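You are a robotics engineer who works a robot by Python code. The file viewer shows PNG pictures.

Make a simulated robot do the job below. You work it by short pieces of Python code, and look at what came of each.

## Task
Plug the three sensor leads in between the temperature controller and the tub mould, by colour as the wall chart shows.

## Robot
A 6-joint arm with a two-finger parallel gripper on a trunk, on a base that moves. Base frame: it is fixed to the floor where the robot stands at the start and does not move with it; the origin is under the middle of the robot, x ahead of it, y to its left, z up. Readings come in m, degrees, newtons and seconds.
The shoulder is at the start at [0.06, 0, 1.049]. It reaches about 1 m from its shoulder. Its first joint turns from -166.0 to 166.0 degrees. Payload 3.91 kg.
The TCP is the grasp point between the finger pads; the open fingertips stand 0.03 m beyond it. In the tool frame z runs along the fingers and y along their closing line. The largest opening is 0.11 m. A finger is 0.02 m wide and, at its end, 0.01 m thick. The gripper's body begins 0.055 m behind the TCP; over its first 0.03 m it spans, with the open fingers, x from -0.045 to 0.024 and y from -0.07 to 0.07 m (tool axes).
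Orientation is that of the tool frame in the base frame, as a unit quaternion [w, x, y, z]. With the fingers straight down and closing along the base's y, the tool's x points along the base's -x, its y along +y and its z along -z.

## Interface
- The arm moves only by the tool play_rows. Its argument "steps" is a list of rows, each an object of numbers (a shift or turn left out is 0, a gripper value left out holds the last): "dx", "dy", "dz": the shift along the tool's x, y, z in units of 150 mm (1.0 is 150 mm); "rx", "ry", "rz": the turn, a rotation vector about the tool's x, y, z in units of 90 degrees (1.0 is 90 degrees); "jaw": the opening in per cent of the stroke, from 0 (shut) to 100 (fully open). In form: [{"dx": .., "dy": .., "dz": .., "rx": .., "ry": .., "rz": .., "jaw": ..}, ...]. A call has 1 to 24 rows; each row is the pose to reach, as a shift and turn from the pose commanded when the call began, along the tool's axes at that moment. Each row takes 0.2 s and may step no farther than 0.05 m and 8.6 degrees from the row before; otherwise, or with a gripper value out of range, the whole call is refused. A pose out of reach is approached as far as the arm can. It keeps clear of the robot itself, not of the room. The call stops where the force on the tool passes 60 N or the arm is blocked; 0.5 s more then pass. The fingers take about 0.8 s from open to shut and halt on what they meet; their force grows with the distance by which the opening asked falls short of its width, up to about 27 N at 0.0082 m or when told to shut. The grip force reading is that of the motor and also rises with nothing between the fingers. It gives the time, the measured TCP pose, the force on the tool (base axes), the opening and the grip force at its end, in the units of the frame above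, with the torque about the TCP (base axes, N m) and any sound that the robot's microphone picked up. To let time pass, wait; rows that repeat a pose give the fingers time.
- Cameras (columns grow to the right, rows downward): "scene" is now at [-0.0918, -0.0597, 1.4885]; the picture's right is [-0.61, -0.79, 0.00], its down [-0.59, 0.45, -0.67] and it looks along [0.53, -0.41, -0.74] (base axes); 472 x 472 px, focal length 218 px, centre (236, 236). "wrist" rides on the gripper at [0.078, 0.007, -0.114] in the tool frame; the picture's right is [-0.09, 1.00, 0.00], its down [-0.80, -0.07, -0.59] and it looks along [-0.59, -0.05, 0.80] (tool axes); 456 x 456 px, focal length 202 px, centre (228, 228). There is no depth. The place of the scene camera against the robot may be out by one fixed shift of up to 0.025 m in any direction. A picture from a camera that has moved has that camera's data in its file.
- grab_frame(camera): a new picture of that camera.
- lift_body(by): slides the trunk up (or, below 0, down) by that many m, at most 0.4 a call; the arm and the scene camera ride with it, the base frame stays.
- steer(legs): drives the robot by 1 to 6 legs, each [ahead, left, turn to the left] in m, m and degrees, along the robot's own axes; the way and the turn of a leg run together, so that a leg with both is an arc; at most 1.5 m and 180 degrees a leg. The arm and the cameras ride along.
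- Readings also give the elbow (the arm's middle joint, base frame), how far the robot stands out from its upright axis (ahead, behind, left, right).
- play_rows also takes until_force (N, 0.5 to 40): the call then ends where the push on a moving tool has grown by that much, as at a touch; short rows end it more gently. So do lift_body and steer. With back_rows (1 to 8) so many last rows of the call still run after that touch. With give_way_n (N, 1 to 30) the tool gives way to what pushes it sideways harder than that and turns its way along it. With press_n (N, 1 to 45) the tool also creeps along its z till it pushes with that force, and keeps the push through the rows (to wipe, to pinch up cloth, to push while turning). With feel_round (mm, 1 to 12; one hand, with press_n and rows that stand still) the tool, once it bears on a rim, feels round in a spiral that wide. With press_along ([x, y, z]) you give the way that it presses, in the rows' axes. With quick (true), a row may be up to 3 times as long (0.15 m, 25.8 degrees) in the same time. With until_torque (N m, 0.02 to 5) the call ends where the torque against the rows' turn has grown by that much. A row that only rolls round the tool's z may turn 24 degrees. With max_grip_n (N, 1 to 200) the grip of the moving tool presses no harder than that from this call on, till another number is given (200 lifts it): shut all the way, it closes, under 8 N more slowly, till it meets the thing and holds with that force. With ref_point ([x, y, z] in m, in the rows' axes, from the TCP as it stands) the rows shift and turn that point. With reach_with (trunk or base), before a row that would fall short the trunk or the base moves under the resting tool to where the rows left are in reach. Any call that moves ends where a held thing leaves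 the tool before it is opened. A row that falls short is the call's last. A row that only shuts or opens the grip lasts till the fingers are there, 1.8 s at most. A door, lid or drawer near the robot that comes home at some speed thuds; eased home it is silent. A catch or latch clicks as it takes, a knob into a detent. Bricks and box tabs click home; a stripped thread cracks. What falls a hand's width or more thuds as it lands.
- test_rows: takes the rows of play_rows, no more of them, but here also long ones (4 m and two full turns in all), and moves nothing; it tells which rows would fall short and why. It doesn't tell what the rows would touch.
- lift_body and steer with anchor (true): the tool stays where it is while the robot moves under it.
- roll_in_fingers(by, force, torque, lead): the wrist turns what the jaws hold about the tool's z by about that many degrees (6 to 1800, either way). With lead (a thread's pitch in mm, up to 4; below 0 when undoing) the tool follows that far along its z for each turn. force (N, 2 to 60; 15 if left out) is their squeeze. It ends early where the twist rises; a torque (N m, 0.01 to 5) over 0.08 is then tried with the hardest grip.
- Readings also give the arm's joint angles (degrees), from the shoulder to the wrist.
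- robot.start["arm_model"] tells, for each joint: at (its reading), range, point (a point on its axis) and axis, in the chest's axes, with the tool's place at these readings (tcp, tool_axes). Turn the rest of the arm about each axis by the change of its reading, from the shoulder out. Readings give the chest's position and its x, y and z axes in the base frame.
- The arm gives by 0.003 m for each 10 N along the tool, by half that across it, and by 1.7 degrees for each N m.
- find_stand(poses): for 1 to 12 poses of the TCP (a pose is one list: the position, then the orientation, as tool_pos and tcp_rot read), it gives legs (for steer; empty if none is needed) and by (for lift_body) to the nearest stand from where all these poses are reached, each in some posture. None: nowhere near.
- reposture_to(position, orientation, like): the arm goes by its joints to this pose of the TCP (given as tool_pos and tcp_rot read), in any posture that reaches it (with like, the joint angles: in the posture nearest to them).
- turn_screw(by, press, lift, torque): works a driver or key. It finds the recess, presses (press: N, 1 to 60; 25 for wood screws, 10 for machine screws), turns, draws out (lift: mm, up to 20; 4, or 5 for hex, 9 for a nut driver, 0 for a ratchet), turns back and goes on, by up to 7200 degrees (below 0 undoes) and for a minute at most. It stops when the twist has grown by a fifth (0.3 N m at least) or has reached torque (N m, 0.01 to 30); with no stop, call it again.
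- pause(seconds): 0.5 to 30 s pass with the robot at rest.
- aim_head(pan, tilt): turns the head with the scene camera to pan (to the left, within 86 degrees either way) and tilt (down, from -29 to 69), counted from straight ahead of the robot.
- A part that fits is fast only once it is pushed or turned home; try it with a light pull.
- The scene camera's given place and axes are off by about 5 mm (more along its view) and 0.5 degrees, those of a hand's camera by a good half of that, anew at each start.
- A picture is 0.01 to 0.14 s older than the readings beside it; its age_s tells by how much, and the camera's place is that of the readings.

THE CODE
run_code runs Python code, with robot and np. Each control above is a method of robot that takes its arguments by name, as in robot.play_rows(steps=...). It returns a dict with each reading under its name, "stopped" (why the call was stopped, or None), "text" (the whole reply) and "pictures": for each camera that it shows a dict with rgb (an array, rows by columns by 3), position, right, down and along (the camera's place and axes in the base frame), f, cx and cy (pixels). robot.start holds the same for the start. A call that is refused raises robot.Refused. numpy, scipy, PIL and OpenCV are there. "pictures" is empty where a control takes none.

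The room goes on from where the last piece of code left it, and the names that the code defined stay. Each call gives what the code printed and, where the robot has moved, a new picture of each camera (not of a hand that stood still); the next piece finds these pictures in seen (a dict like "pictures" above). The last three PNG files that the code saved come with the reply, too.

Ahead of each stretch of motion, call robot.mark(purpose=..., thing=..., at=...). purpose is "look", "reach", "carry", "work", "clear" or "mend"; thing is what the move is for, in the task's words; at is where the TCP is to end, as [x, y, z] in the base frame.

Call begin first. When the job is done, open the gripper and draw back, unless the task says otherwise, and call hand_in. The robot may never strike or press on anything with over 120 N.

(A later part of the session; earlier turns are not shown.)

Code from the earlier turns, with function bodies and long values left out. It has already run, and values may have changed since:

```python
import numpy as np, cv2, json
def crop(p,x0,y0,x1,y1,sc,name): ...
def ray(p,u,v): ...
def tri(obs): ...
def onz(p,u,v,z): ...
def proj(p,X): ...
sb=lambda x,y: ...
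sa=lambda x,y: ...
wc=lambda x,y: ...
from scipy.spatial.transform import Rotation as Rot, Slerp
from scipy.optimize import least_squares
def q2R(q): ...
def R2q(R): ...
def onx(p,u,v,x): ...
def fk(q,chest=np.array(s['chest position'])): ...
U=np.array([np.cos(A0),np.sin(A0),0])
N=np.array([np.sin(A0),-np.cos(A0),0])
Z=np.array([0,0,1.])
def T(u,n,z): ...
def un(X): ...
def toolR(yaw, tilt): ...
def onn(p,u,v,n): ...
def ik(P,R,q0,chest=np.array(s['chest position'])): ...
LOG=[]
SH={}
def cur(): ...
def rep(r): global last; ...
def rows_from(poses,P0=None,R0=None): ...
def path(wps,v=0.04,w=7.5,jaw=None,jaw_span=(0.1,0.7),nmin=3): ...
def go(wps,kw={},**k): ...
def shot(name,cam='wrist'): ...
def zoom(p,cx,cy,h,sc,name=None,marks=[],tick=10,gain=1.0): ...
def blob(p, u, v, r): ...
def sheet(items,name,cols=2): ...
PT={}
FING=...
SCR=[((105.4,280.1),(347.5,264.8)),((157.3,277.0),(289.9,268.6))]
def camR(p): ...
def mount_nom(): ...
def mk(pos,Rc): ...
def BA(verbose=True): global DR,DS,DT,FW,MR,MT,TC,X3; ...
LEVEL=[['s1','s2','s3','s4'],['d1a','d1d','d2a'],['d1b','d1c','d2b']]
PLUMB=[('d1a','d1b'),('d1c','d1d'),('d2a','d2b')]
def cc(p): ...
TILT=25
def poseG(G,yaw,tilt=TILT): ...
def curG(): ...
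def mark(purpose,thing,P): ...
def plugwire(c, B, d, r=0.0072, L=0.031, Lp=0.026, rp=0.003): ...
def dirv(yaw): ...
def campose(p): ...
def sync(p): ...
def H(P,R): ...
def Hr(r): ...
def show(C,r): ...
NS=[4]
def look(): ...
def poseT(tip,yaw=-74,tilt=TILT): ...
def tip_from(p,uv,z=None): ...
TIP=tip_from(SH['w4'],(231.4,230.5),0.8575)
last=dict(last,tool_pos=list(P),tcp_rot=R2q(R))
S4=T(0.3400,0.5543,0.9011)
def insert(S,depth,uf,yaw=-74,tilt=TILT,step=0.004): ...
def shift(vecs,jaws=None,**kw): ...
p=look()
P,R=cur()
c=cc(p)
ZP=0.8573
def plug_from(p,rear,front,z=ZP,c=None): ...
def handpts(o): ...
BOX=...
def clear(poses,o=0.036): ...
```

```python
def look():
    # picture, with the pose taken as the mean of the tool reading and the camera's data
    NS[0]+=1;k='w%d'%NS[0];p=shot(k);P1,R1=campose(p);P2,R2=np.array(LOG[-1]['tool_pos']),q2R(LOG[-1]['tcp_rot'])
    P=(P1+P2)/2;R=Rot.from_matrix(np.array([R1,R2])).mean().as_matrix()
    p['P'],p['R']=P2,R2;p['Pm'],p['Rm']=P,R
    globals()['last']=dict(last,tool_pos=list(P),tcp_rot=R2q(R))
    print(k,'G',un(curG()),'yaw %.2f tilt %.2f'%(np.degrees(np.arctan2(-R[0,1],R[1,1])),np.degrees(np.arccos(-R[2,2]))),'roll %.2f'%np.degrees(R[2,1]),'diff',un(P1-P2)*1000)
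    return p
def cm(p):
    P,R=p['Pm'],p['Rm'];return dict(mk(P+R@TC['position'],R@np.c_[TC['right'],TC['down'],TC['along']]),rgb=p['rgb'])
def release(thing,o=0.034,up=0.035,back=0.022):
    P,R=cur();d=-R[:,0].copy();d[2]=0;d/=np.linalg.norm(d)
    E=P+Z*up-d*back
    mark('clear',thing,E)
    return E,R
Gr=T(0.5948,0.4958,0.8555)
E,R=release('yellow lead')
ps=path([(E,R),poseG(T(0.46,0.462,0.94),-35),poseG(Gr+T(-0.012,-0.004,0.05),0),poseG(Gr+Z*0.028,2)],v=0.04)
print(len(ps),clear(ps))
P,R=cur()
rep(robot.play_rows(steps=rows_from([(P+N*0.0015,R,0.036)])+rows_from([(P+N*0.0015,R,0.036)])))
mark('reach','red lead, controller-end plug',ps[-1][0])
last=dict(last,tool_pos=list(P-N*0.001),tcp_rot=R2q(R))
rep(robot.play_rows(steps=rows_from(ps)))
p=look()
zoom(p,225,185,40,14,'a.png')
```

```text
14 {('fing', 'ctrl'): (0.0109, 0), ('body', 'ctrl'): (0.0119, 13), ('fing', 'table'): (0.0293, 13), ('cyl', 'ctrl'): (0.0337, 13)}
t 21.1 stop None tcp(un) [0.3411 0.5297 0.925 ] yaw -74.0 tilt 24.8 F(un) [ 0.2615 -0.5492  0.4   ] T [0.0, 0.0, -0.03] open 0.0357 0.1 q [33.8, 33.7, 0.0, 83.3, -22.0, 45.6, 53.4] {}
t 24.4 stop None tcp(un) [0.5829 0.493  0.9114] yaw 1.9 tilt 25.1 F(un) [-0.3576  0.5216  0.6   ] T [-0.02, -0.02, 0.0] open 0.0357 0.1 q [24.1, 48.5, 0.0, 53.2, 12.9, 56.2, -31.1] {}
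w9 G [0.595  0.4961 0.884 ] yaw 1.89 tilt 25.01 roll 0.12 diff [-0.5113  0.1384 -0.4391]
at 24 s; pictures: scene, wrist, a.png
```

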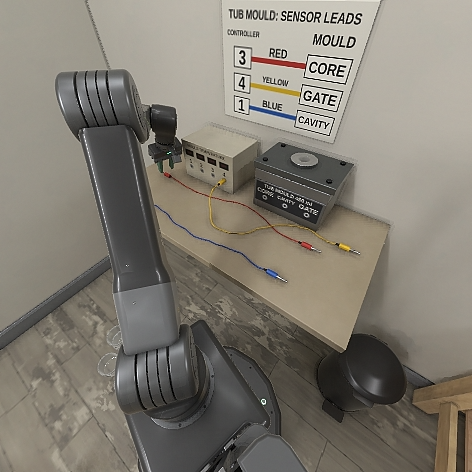

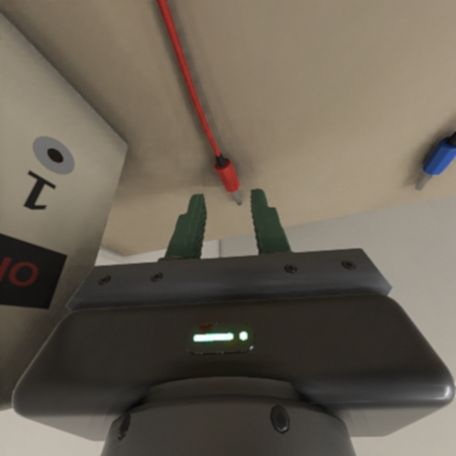

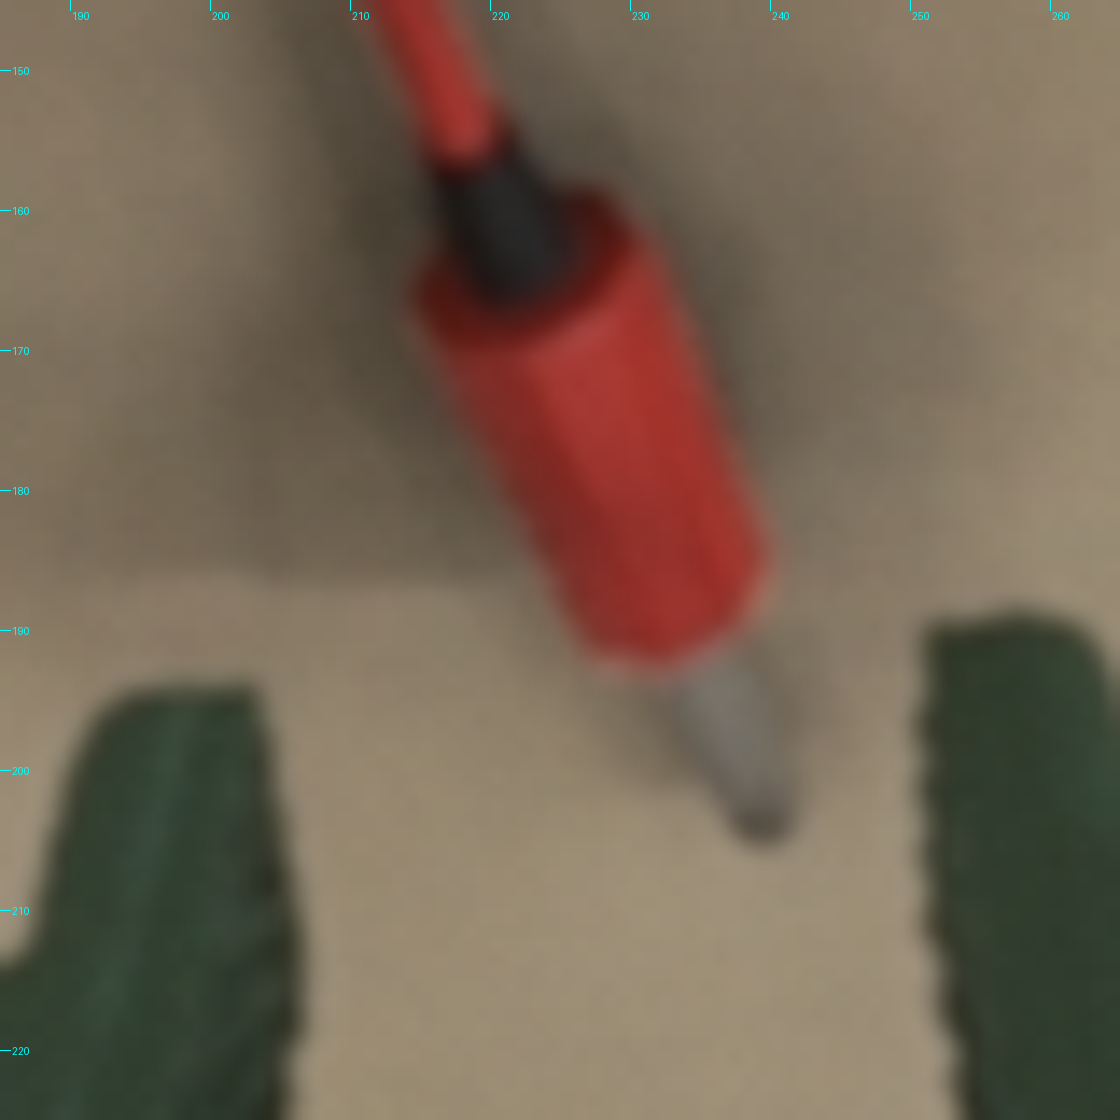

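```python
for w in ['w6','w7','w8','w9']:
    p=SH[w];c=cc(p)
    for k in (['s1','s2','s3'] if w!='w9' else ['s1']):
        uv=proj(c,X3[k]);b=blob(p,*uv,5.5 if w!='w9' else 11);PT[k].append((w,*b))
PT['core'].append(('w8',*blob(SH['w8'],42,229.5,4.5)))
LEVEL[0]=['s1','s2','s3','s4']
def BA(verbose=True):
    global MT,MR,DT,DR,X3,TC,FW,DS
    MT,MR=mount_nom()
    names=[k for k in PT if len(PT[k])>1];shots=sorted({o[0] for k in names for o in PT[k]})
    X0=[X3[k] if k in X3 else tri([(SH[a],u,v) for a,u,v in PT[k]])[0] for k in names]
    x0=np.r_[np.zeros(6),0.009,0.03,0,0.046,0.021,0.018,-0.063,np.zeros(6*len(shots)),np.ravel(X0)]
    base={}
    for k in shots:
        P1,R1=campose(SH[k]);base[k]=((P1+SH[k]['P'])/2,Rot.from_matrix(np.array([R1,SH[k]['R']])).mean().as_matrix())
    def f(x,det=False):
        dt,dr=x[:3],Rot.from_rotvec(x[3:6]).as_matrix();r=list(dt/0.003)+list(x[3:6]/np.radians(0.35))
        mt,mr=MT+MR@dt,MR@dr;tc=mk(mt,mr);a,zt_,do=x[6:9]
        r+=[(a-0.0095)/0.001,(zt_-0.03)/0.0007,do/0.0007]
        for o,sy,sx,u,v in FING: r+=list((proj(tc,[sx*a,sy*(o/2+do),zt_])-[u,v])/0.4)
        for (l,rr),y in zip(SCR,x[9:11]):
            r+=list((proj(tc,[x[11],-y,x[12]])-l)/1.0)+list((proj(tc,[x[11],y,x[12]])-rr)/1.0)
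        r+=[(x[11]-0.02)/0.005]
        cams={}
        for i,k in enumerate(shots):
            e=x[13+6*i:19+6*i];r+=list(e[:3]/0.0006)+list(e[3:]/np.radians(0.15))
            P=base[k][0]+e[:3];R=Rot.from_rotvec(e[3:]).as_matrix()@base[k][1]
            cams[k]=dict(mk(P+R@mt,R@mr),P=P,R=R)
        XX=x[13+6*len(shots):].reshape(-1,3);D={}
        for k,X in zip(names,XX):
            e=[(proj(cams[a_],X)-[u,v]) for a_,u,v in PT[k]];D[k]=(X,np.abs(e).max(1))
            r+=list(np.ravel(e)/0.25)
        d=dict(zip(names,XX))
        for grp in LEVEL:
            g=[d[k][2] for k in grp if k in d]
            if len(g)>1: r+=list((np.array(g)-np.mean(g))/0.0002)
        for grp in PLUMB:
            if all(k in d for k in grp): r+=list((d[grp[0]][:2]-d[grp[1]][:2])/0.0002)
        return (D,cams) if det else np.array(r)
    r=least_squares(f,x0,x_scale=0.001,loss='soft_l1',f_scale=2);x=r.x
    DT,DR=x[:3],Rot.from_rotvec(x[3:6]).as_matrix();TC=mk(MT+MR@DT,MR@DR);FW=x[6:9]
    D,DS=f(x,True);X3={k:v[0] for k,v in D.items()}
    print('cost',round(r.cost,1),'mount nom',MT,'shift(tool)',MR@DT,'rot',np.degrees(x[3:6]),'finger',FW)
    if verbose:
        for k,v in D.items(): print(k,un(v[0]),np.round(v[1],1))
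p=SH['w4'];PT['s1'].append(('w4',*blob(p,63.5,257.5,7)))
BA()
for w in ['w4','w5','w7','w8','w9']:
    c=DS[w];print(w,'G',un(c['P']+0.03*c['R'][:,2]),'tilt',np.degrees(np.arccos(-c['R'][2,2])))
c=DS['w8'];X=onz(c,226.3,193.5,X3['s4'][2]);print('seated rear',un(X),c['R'].T@(X-c['P']),'width',un(onz(c,216.2,194.2,X[2])-onz(c,236.6,192.6,X[2])))
X=onz(c,228.8,221.3,X3['s4'][2]+0.0072);print('front top edge',un(X));X=onz(c,225.8,200.3,X3['s4'][2]+0.0072);print('rear top edge',un(X))
c=DS['w4']
for z in(0.857,0.858,0.859): X=onz(c,226.3,193.5,z);print(z,c['R'].T@(X-c['P']))
for z in (0.857,0.858):plug_from(None,(222.6,164),(239.5,204.2),z,DS['w9'])
```

```text
cost 19.4 mount nom [ 0.078   0.0072 -0.1136] shift(tool) [ 0.0034  0.0005 -0.0015] rot [-0.2832 -0.1867  0.2773] finger [0.0094 0.0298 0.001 ]
s1 [0.5049 0.5536 0.9007] [0.1 0.1 0.1 0.1 0.  0.  0.  0.  0.  0. ]
s2 [0.4502 0.5537 0.9007] [0.1 0.1 0.1 0.  0.  0.  0. ]
s3 [0.3955 0.5539 0.9007] [0.  0.  0.1 0.  0.1 0. ]
s4 [0.3408 0.554  0.9007] [0. 0.]
d1a [0.5249 0.5531 0.945 ] [0.2 0.2 0.2 0.1]
d1b [0.525  0.5531 0.9679] [0.2 0.1]
d1c [0.4844 0.5536 0.9677] [0.4 0.1]
d1d [0.4844 0.5536 0.9448] [0.5 0.1 0.1]
d2a [0.4705 0.5535 0.9449] [0.4 0.1]
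d2b [0.4706 0.5534 0.9679] [0.2 0.2]
cbl [0.5396 0.5537 0.8528] [0.4 0.3 0.1 0.1]
yLt [0.4805 0.4452 0.8579] [0.1 0.2 0.1]
yLr [0.489  0.4436 0.8574] [0.1 0.1]
core [0.1709 0.5527 0.9016] [0. 0. 0. 0.]
w4 G [0.5057 0.4424 0.8547] tilt 25.114397072037395
w5 G [0.3425 0.4916 0.8989] tilt 25.176772946689887
w7 G [0.3408 0.5421 0.897 ] tilt 24.11305864820609
w8 G [0.3407 0.5422 0.8967] tilt 24.86761117196661
w9 G [0.595  0.4959 0.8838] tilt 25.029566916985207
seated rear [0.3407 0.5258 0.9007] [ 0.0132 -0.0001  0.0194] width [-0.0151 -0.0003  0.    ]
front top edge [0.3398 0.5541 0.9079]
rear top edge [0.3401 0.5243 0.9079]
0.857 [ 0.012  -0.0002  0.0219]
0.858 [ 0.0127 -0.0001  0.0204]
0.859 [ 0.0134 -0.      0.019 ]
rear [0.5793 0.494  0.857 ] front [0.6391 0.497  0.857 ] len 0.0599 yaw 13.1
rear [0.5784 0.4937 0.858 ] front [0.6377 0.4967 0.858 ] len 0.0594 yaw 13.1
at 24 s; pictures: none, as the robot has not moved
```

```python
ZP=0.858;ZG=0.8553
def setpose(P,R): globals()['last']=dict(last,tool_pos=list(P),tcp_rot=R2q(R))
def grasp(thing,G,yaw,tilt=TILT):
    e=poseG(G,yaw,tilt);mark('reach',thing,e[0])
    go([e],v=0.008,kw=dict(until_force=6))
    rep(robot.play_rows(steps=[dict(jaw=0)]))
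    return look()
setpose(DS['w9']['P'],DS['w9']['R'])
p=grasp('red lead, controller-end plug',T(0.5934,0.4945,ZG),2.5)
zoom(p,228,208,40,14,'a.png',gain=1.5)
```

```text
t 26.2 stop None tcp(un) [0.5797 0.4921 0.883 ] yaw 2.5 tilt 24.8 F(un) [-0.3718  0.9337  0.2   ] T [0.03, -0.01, 0.0] open 0.0357 0.1 q [24.3, 49.8, 0.0, 55.4, 13.6, 52.9, -33.1] {}
t 26.9 stop None tcp(un) [0.5797 0.4924 0.8828] yaw 2.5 tilt 24.8 F(un) [ 0.6036  0.7973 -0.6   ] T [0.02, 0.03, 0.03] open 0.0137 27.3 q [24.3, 49.9, 0.0, 55.2, 13.6, 53.0, -33.1] {}
w10 G [0.5926 0.4952 0.8556] yaw 2.57 tilt 24.91 roll -0.19 diff [ 1.088  -0.4628 -0.0559]
at 27 s; pictures: scene, wrist, a.png
```

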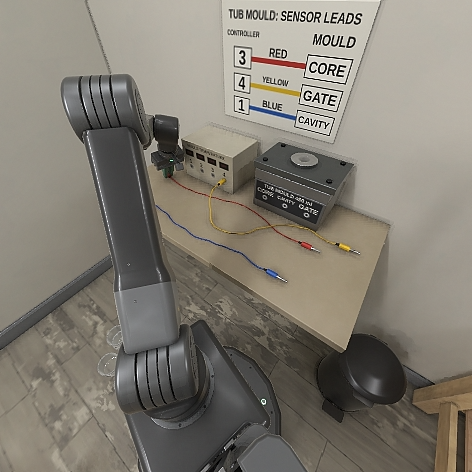

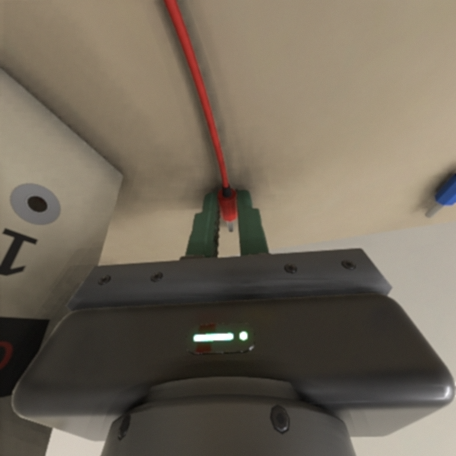

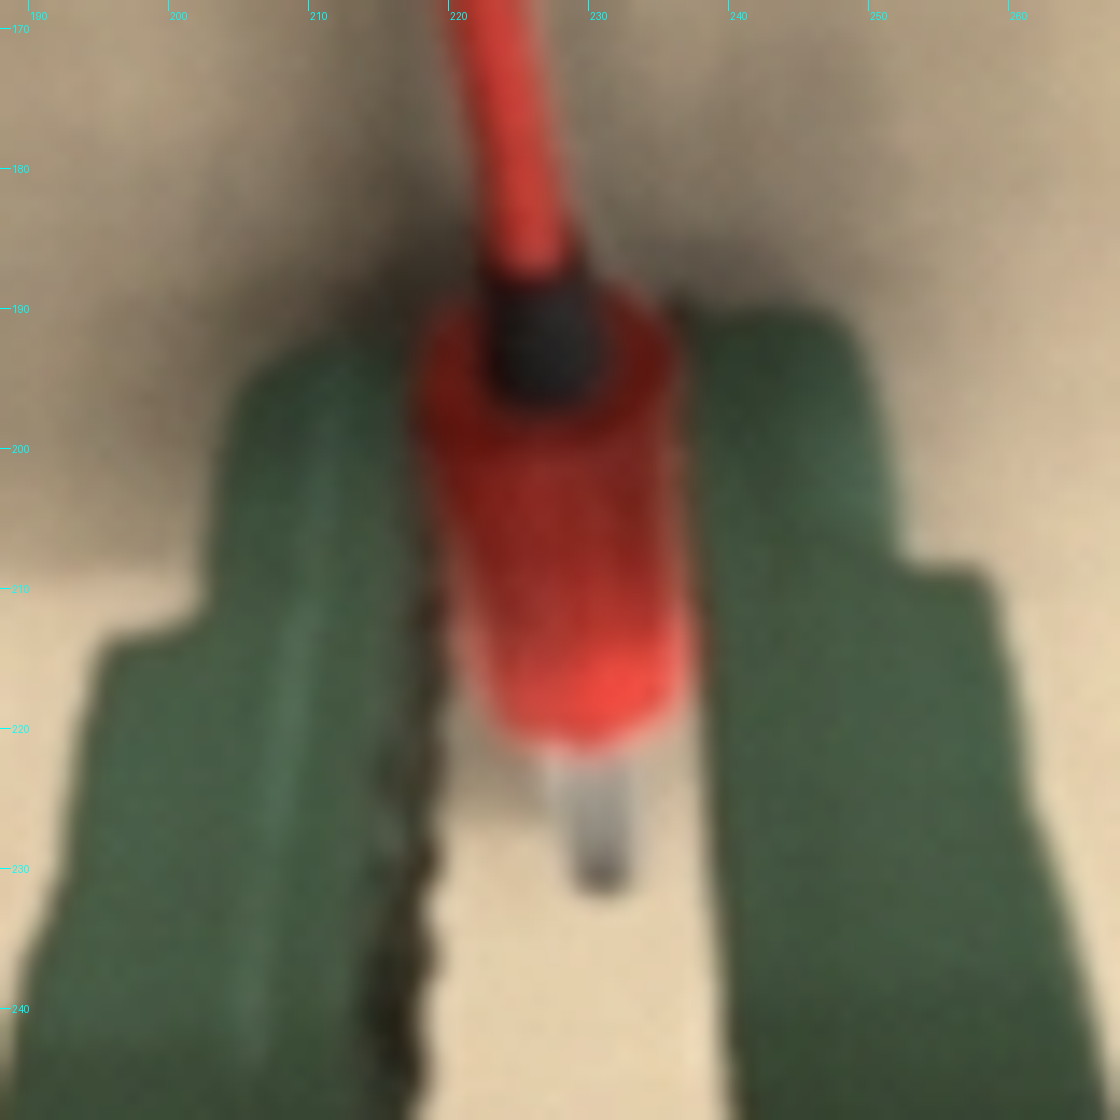

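```python
def inhand(p,rear,tip,z=0.8583):
    global TIP
    c=cm(p);P,R=p['Pm'],p['Rm'];a=R.T@(onz(c,*rear,z)-P);b=R.T@(onz(c,*tip,z)-P)
    print('in hand rear',a,'tip',b,'len',np.linalg.norm(a-b));TIP=b
inhand(p,(227,194.5),(231,230.6))
S3=X3['s3'].copy()
end=poseT(S3-N*0.012)
ps=path([poseG(T(0.588,0.489,0.885),0),poseG(T(0.49,0.452,0.908),-35),poseT(S3-N*0.04,-72),end],v=0.035)
print(len(ps),clear(ps,0.014))
mark('carry','red lead, plug to controller socket 3',end[0])
rep(robot.play_rows(steps=rows_from(ps)))
p=look();c=cm(p);P,R=cur()
zoom(p,228,215,40,14,'a.png',marks=[proj(c,S3),proj(c,P+R@TIP)],gain=1.5)
print(proj(c,S3),proj(c,P+R@TIP),un(P+R@TIP))
```

```text
in hand rear [0.0111 0.0002 0.0218] tip [-0.0422 -0.001   0.0466] len 0.05880714618821448
14 {('fing', 'table'): (0.0162, 0), ('body', 'ctrl'): (0.0146, 0), ('cyl', 'ctrl'): (0.035, 0)}
t 30.2 stop None tcp(un) [0.3961 0.4837 0.9248] yaw -73.8 tilt 25.1 F(un) [-0.8934  0.5761  0.1   ] T [0.0, -0.03, 0.02] open 0.0137 26.8 q [25.7, 33.4, 0.0, 84.2, -25.1, 47.8, 62.8] {}
w11 G [0.3964 0.4957 0.8982] yaw -73.85 tilt 25.06 roll -0.02 diff [ 0.5544 -1.4902  1.0843]
[231.7657 235.8916] [231.  230.6] [0.3955 0.541  0.901 ]
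at 30 s; pictures: scene, wrist, a.png
```

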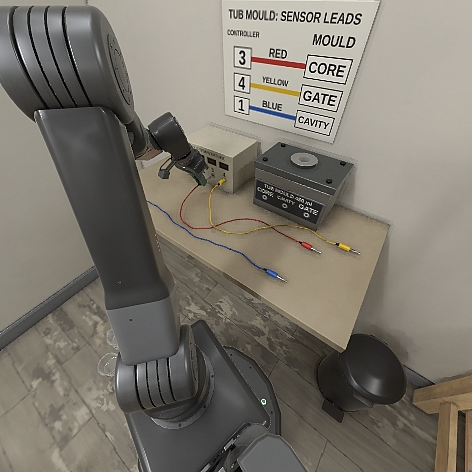

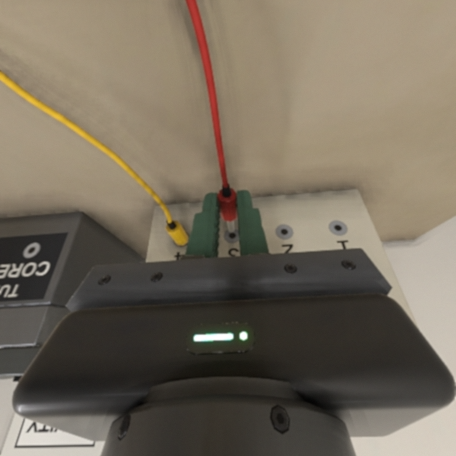

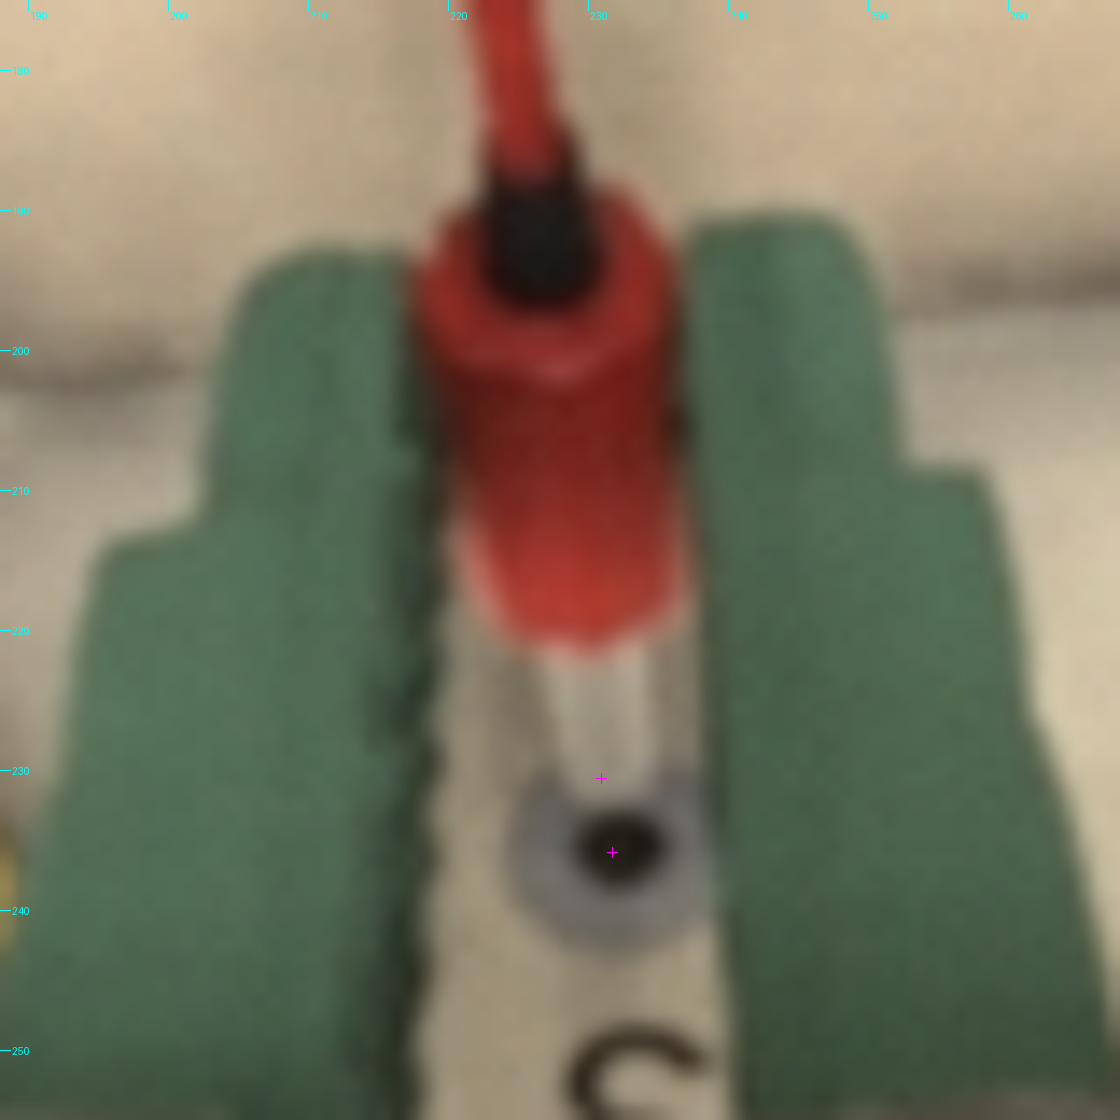

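```python
def heard(r): return [l for l in r['text'].split('\n') if l.startswith('heard')]
def plug_in(thing,S,yaw=-74,tilt=TILT):
    d=dirv(yaw);mark('work',thing,poseT(S+d*0.03,yaw,tilt)[0])
    ps=path([poseT(S-d*0.003,yaw,tilt)],v=0.005,nmin=2)[-3:]
    for t in np.linspace(-0.003,0.018,6)[1:]: ps.append((*poseT(S+d*t,yaw,tilt),None))
    r=rep(robot.play_rows(steps=rows_from(ps),until_force=9));print(heard(r))
    if r['stopped']: return look(),False
    setpose(*ps[-1][:2])
    r=shift([d*t for t in (0.004,0.007,0.010,0.012,0.014,0.016)],until_force=28)
    p=look();P,R=cur();print('tip-socket',un(P+R@TIP-S)*1000)
    return p,any('snap' in h or 'click' in h for h in heard(r))
def tug(thing,yaw=-74):
    d=dirv(yaw);F=-np.array(LOG[-1]['force'])@d;L=max(F,0)*0.00034+0.0016
    mark('work',thing,cur()[0]-d*0.001)
    shift([-d*L*a for a in (0.4,0.8,1,1,1)],until_force=float(min(max(F,0)+8,40)))
    return look()
S=onn(cm(p),232.2,235.3,X3['s3']@N);print(un(S))
p,ok=plug_in('red lead, plug into controller socket 3',S)
ims=[zoom(p,228,215,35,10,gain=2)]
if ok:
    p=tug('red lead, light pull at socket 3');ims.append(zoom(p,228,215,35,10,gain=2))
sheet(ims,'a.png')
```

```text
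[0.396  0.5539 0.9   ]
t 32.2 stop None tcp(un) [0.3964 0.5116 0.9251] yaw -74.2 tilt 24.9 F(un) [-3.5801 -5.2918  1.2   ] T [-0.07, 0.08, -0.22] open 0.0137 27.2 q [27.8, 36.2, 0.0, 79.5, -24.0, 49.2, 59.8] {}
[]
t 33.6 stop None tcp(un) [0.3961 0.5254 0.9255] yaw -74.2 tilt 24.5 F(un) [ -2.8727 -12.4751   2.4   ] T [0.16, 0.15, -0.08] open 0.0137 27.0 q [29.0, 37.5, 0.0, 77.0, -22.7, 50.1, 57.4] {}
['heard: snap']
w12 G [0.396  0.5379 0.8985] yaw -74.15 tilt 24.50 roll -0.20 diff [0.1266 0.1361 0.5173]
tip-socket [-1.0306 29.389   0.8379]
t 34.7 stop None tcp(un) [0.396  0.5252 0.9251] yaw -74.1 tilt 25.2 F(un) [-2.3487 -0.1533  2.3   ] T [0.0, 0.02, -0.01] open 0.0137 27.6 q [28.8, 37.1, 0.0, 77.8, -23.5, 49.3, 58.2] {}
['mean force: [-1.94, -0.69, 1.71]']
w13 G [0.3962 0.5377 0.8987] yaw -74.06 tilt 25.14 roll 0.01 diff [ 0.5588 -0.4822  1.5452]
at 35 s; pictures: scene, wrist, a.png
```

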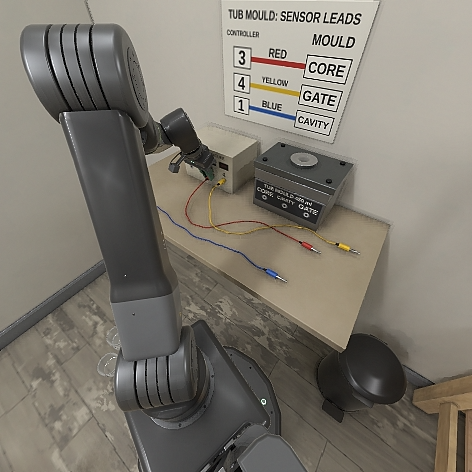

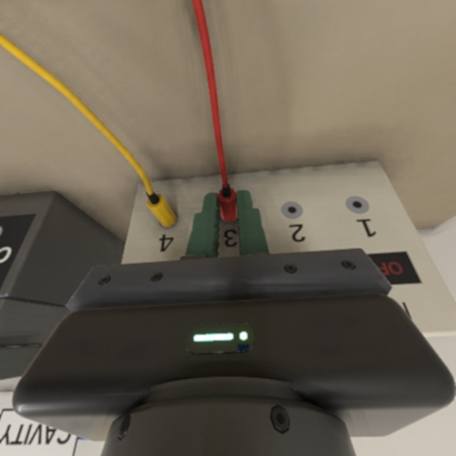

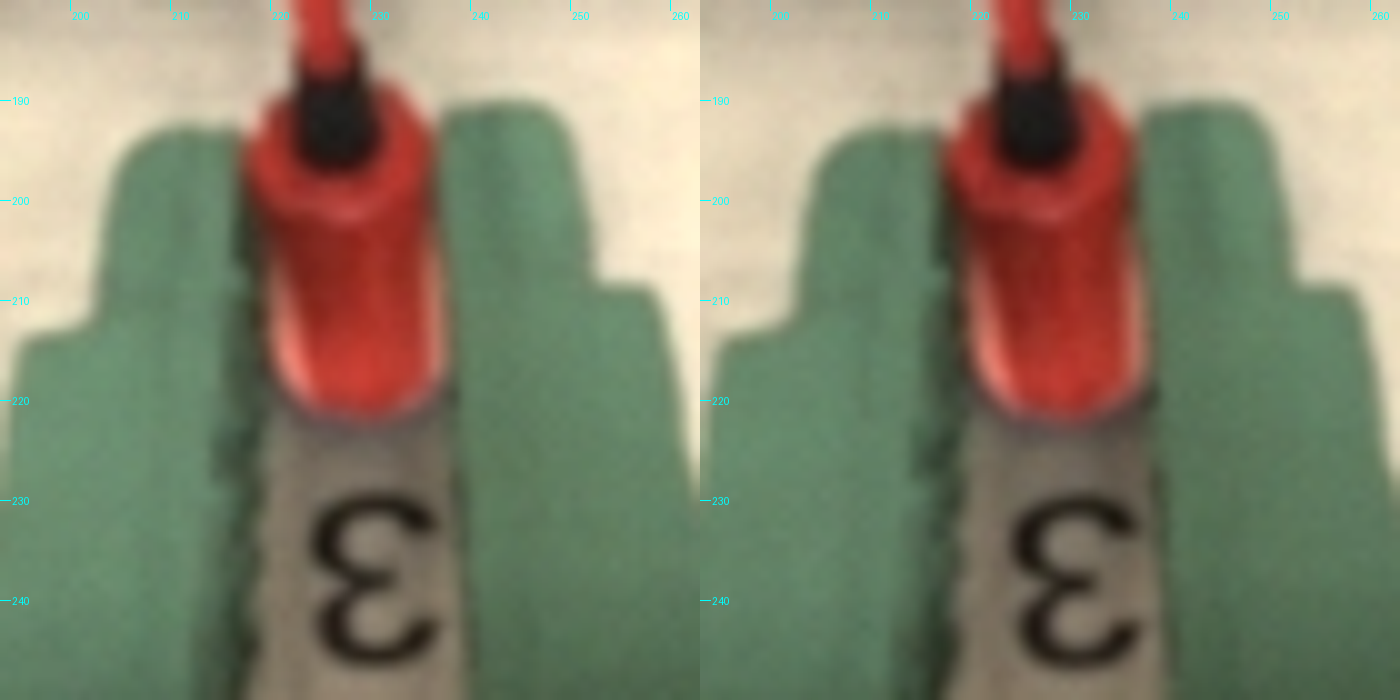

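```python
shift([-N*d for d in (0.001,0.002,0.002,0.002)],until_force=7)
p=look()
def pnp(p,obs):
    P0_,R0_=p['Pm'],p['Rm'];Rt=np.c_[TC['right'],TC['down'],TC['along']]
    def cam(x):
        P=P0_+x[:3];R=Rot.from_rotvec(x[3:]).as_matrix()@R0_;return dict(mk(P+R@TC['position'],R@Rt),P=P,R=R)
    f=lambda x:np.r_[x[:3]/0.0007,x[3:]/np.radians(0.2),np.ravel([proj(cam(x),X)-uv for X,uv in obs])/0.2]
    return cam(least_squares(f,np.zeros(6),x_scale=1e-3).x)
for w in['w12','w13','w14']:
    q_=SH[w];obs=[(X3[k],blob(q_,*proj(cm(q_),X3[k]),5.5)) for k in['s1','s2']];c=pnp(q_,obs)
    print(w,[o[1] for o in obs],'front top edge',un(onz(c,229,221.7,X3['s3'][2]+0.0072)),'rear',un(onz(c,227,194.8,X3['s3'][2])))
sheet([zoom(SH['w10'],440,195,16,20,tick=5),zoom(SH['w9'],434,165,22,15,tick=5)],'a.png')
```

```text
t 36.3 stop stopped in row 4: the force on the tool changed by as much as was asked; the commanded pose now lies on the row's line, as far along as the tool got tcp(un) [0.3959 0.5251 0.925 ] yaw -74.0 tilt 25.3 F(un) [-2.0745  0.3414  0.1   ] T [-0.02, 0.02, -0.01] open 0.0137 27.5 q [28.8, 37.0, 0.0, 78.1, -24.0, 48.9, 58.6] {}
['mean force: [0.11, -7.23, 2.05]', "stopped in row 4: the force on the tool changed by as much as was asked; the commanded pose now lies on the row's line, as far along as the tool got"]
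w14 G [0.3963 0.538  0.8979] yaw -73.98 tilt 25.41 roll 0.02 diff [0.8495 0.0967 0.004 ]
w12 [(np.float64(357.3057384701041), np.float64(204.69879939216085)), (np.float64(292.0318321150672), np.float64(209.9033246875737))] front top edge [0.3952 0.5535 0.9079] rear [0.3963 0.5255 0.9007]
w13 [(np.float64(357.2463742483197), np.float64(204.68311232281053)), (np.float64(292.0459114052206), np.float64(209.95961048425355))] front top edge [0.395  0.5532 0.9079] rear [0.3961 0.5248 0.9007]
w14 [(np.float64(357.249472307836), np.float64(204.97927316501148)), (np.float64(292.088804869052), np.float64(210.1308096643305))] front top edge [0.3952 0.5528 0.9079] rear [0.3962 0.5245 0.9007]
at 36 s; pictures: scene, wrist, a.png
```

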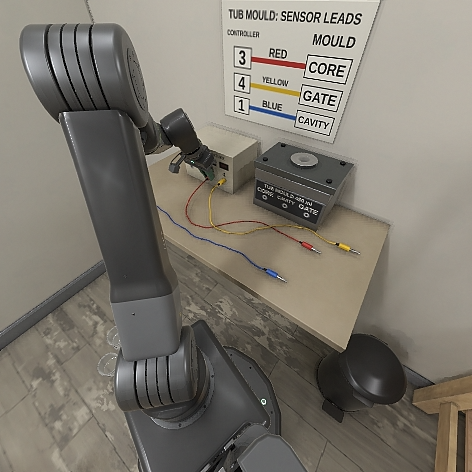

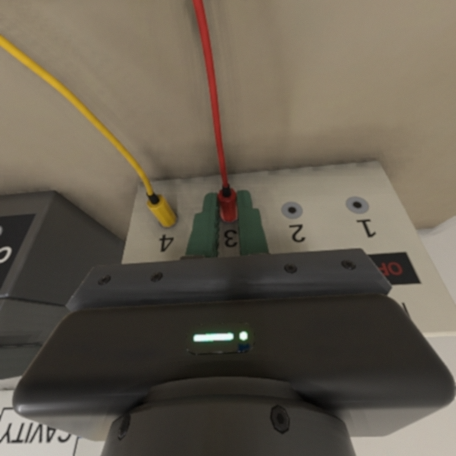

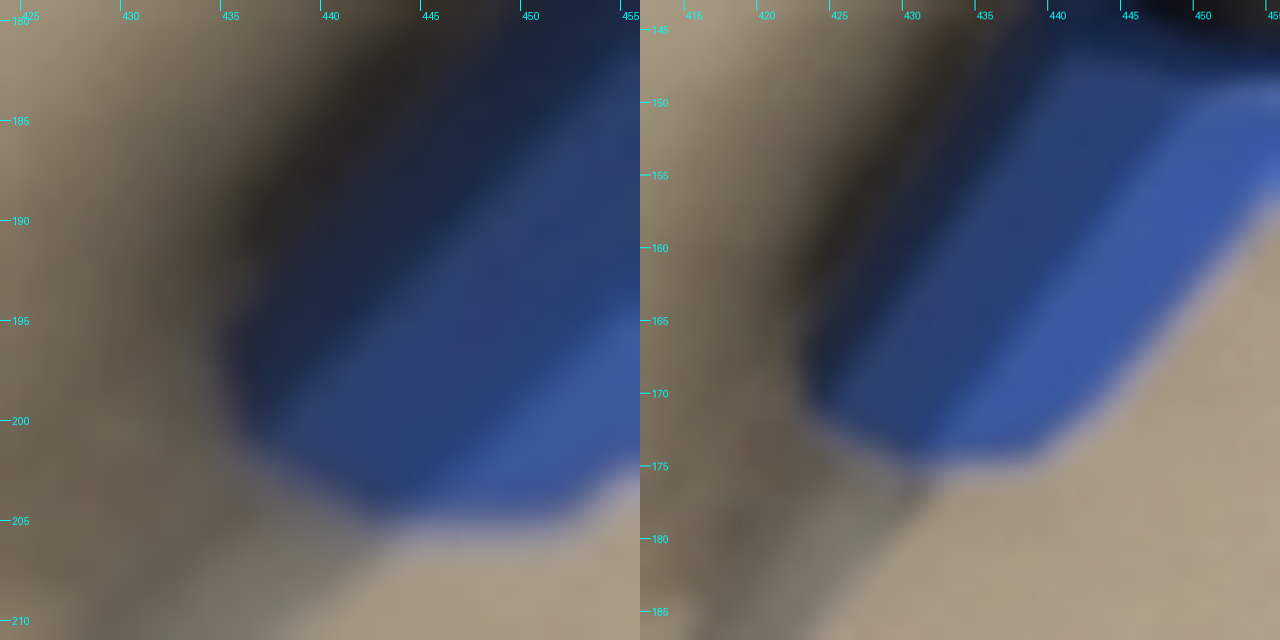

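```python
def let_go_and_reach(thing0,thing1,wps,o=0.036,v=0.04):
    E,R=release(thing0)
    ps=path([(E,R)]+wps,v=v);print(len(ps),clear(ps));assert len(ps)<=24
    P,R=cur()
    rep(robot.play_rows(steps=[dict(jaw=o/0.11*100)]))
    look()
    ps=path([(E,R)]+wps,v=v)
    mark('reach',thing1,ps[-1][0])
    rep(robot.play_rows(steps=rows_from(ps)))
    return look()
Gb=T(0.638,0.322,ZG)
p=let_go_and_reach('red lead','blue lead, controller-end plug',[poseG(T(0.52,0.41,0.945),-25),poseG(Gb+T(-0.015,0.003,0.052),16),poseG(Gb+Z*0.028,19.5)])
zoom(p,225,185,40,14,'a.png')
```

```text
16 {('fing', 'ctrl'): (0.0154, 0), ('body', 'ctrl'): (0.0231, 0), ('fing', 'table'): (0.0291, 15)}
t 37.2 stop None tcp(un) [0.397  0.5255 0.9244] yaw -73.9 tilt 25.2 F(un) [-0.2877 -0.8107 -0.3   ] T [0.01, 0.01, 0.03] open 0.0358 0.0 q [28.7, 37.1, 0.0, 78.0, -23.9, 49.0, 58.6] {}
w15 G [0.3971 0.5375 0.8979] yaw -74.01 tilt 25.29 roll -0.06 diff [ 0.2632 -1.7029  1.1537]
t 41.5 stop None tcp(un) [0.6248 0.3233 0.9118] yaw 19.2 tilt 25.2 F(un) [0.3428 0.6184 0.1   ] T [-0.01, -0.02, 0.01] open 0.0358 0.0 q [10.7, 40.8, 0.0, 66.7, 15.4, 51.3, -37.3] {}
w16 G [0.6369 0.3235 0.884 ] yaw 19.21 tilt 25.09 roll -0.20 diff [-1.1126  1.5259 -1.3478]
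at 42 s; pictures: scene, wrist, a.png
```

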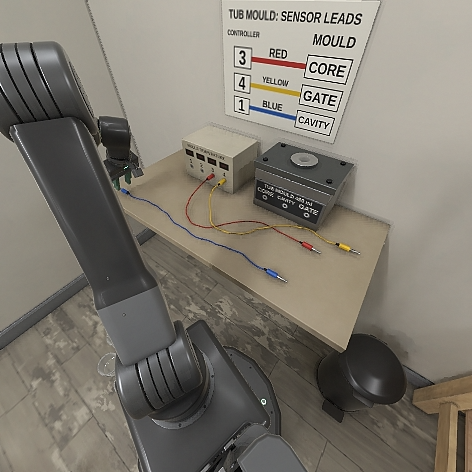

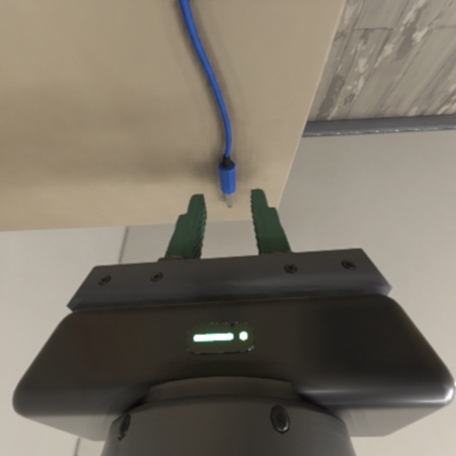

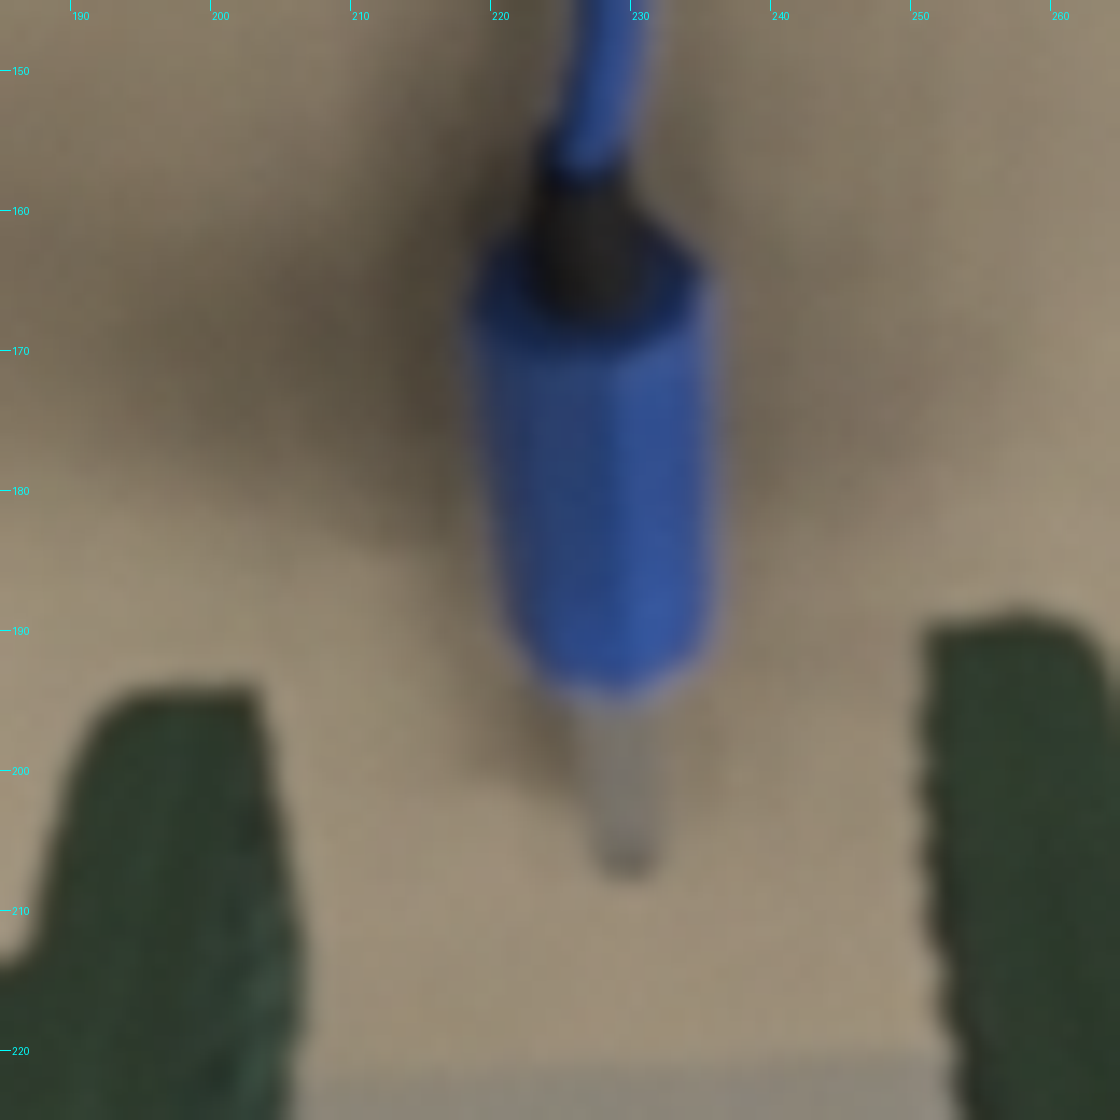

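```python
a,d=plug_from(None,(227.2,165.2),(229.7,206.7),ZP,cm(p))
G=a+d*0.015;G[2]=ZG;yw=np.degrees(np.arctan2(d[1],d[0]));print(un(G),yw)
p=grasp('blue lead, controller-end plug',G,yw)
zoom(p,228,208,40,14,'a.png',gain=1.5)
```

```text
rear [0.6221 0.3228 0.858 ] front [0.6819 0.3221 0.858 ] len 0.0598 yaw 16.7
[0.6371 0.3226 0.8553] 16.698882943148902
t 43.3 stop None tcp(un) [0.6234 0.3223 0.882 ] yaw 17.1 tilt 25.1 F(un) [0.5082 0.0417 1.2   ] T [0.01, -0.07, -0.05] open 0.0358 0.2 q [10.3, 42.6, 0.0, 68.9, 15.3, 47.1, -35.8] {}
t 44.0 stop None tcp(un) [0.6232 0.3219 0.882 ] yaw 17.1 tilt 25.0 F(un) [-1.0574 -0.3032  2.7   ] T [0.01, 0.05, 0.01] open 0.0132 27.4 q [10.2, 42.6, 0.0, 68.9, 15.3, 47.2, -35.8] {}
w17 G [0.6361 0.3217 0.8546] yaw 17.16 tilt 24.95 roll 0.02 diff [ 0.4058  0.1174 -0.3737]
at 44 s; pictures: scene, wrist, a.png
```

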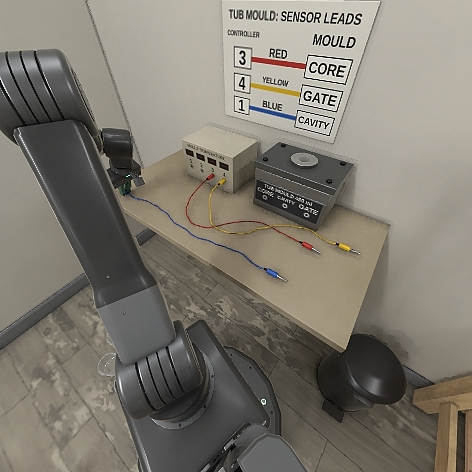

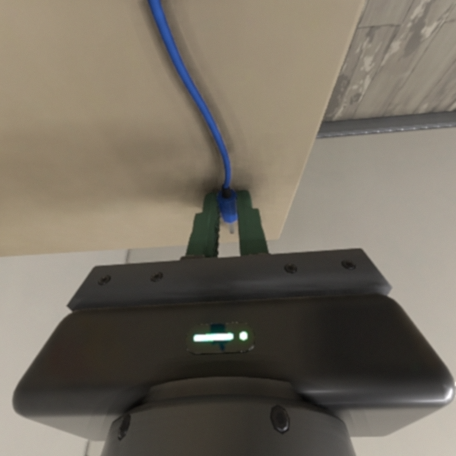

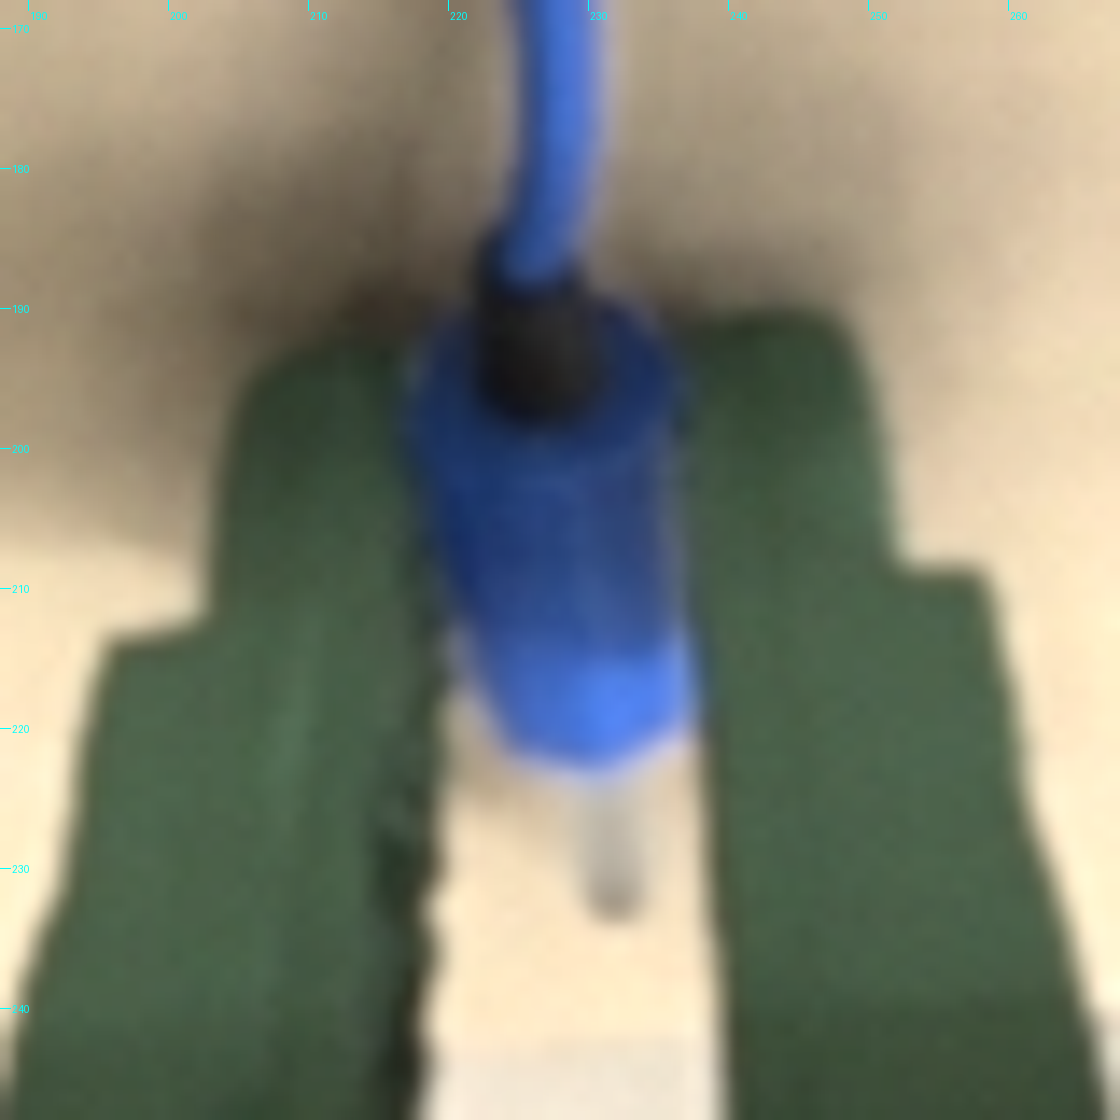

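```python
inhand(p,(226.8,195.8),(231.8,232.4),0.858)
S1=X3['s1'].copy()
end=poseT(S1-N*0.012)
ps=path([poseG(T(0.628,0.328,0.885),13),poseG(T(0.555,0.40,0.908),-35),poseT(S1-N*0.04,-72),end],v=0.035)
print(len(ps),clear(ps,0.014))
mark('carry','blue lead, plug to controller socket 1',end[0])
rep(robot.play_rows(steps=rows_from(ps)))
p=look();c=cm(p);P,R=cur()
zoom(p,228,215,40,14,'a.png',marks=[proj(c,S1),proj(c,P+R@TIP)],gain=1.5)
print(proj(c,S1),proj(c,P+R@TIP),un(P+R@TIP))
```

```text
in hand rear [0.0102 0.     0.0215] tip [-0.0451 -0.0004  0.0473] len 0.060994396225557
16 {('fing', 'table'): (0.0152, 0)}
t 47.7 stop None tcp(un) [0.5045 0.4796 0.9245] yaw -73.9 tilt 25.2 F(un) [ 0.4941  0.4538 -0.8   ] T [0.0, 0.03, 0.01] open 0.0133 27.1 q [18.2, 42.3, 0.0, 69.1, -25.0, 56.2, 67.6] {}
w18 G [0.505  0.4925 0.8976] yaw -73.92 tilt 25.25 roll 0.21 diff [0.6824 0.1137 0.3828]
[232.8613 237.3587] [231.8 232.4] [0.5046 0.5407 0.9012]
at 48 s; pictures: scene, wrist, a.png
```

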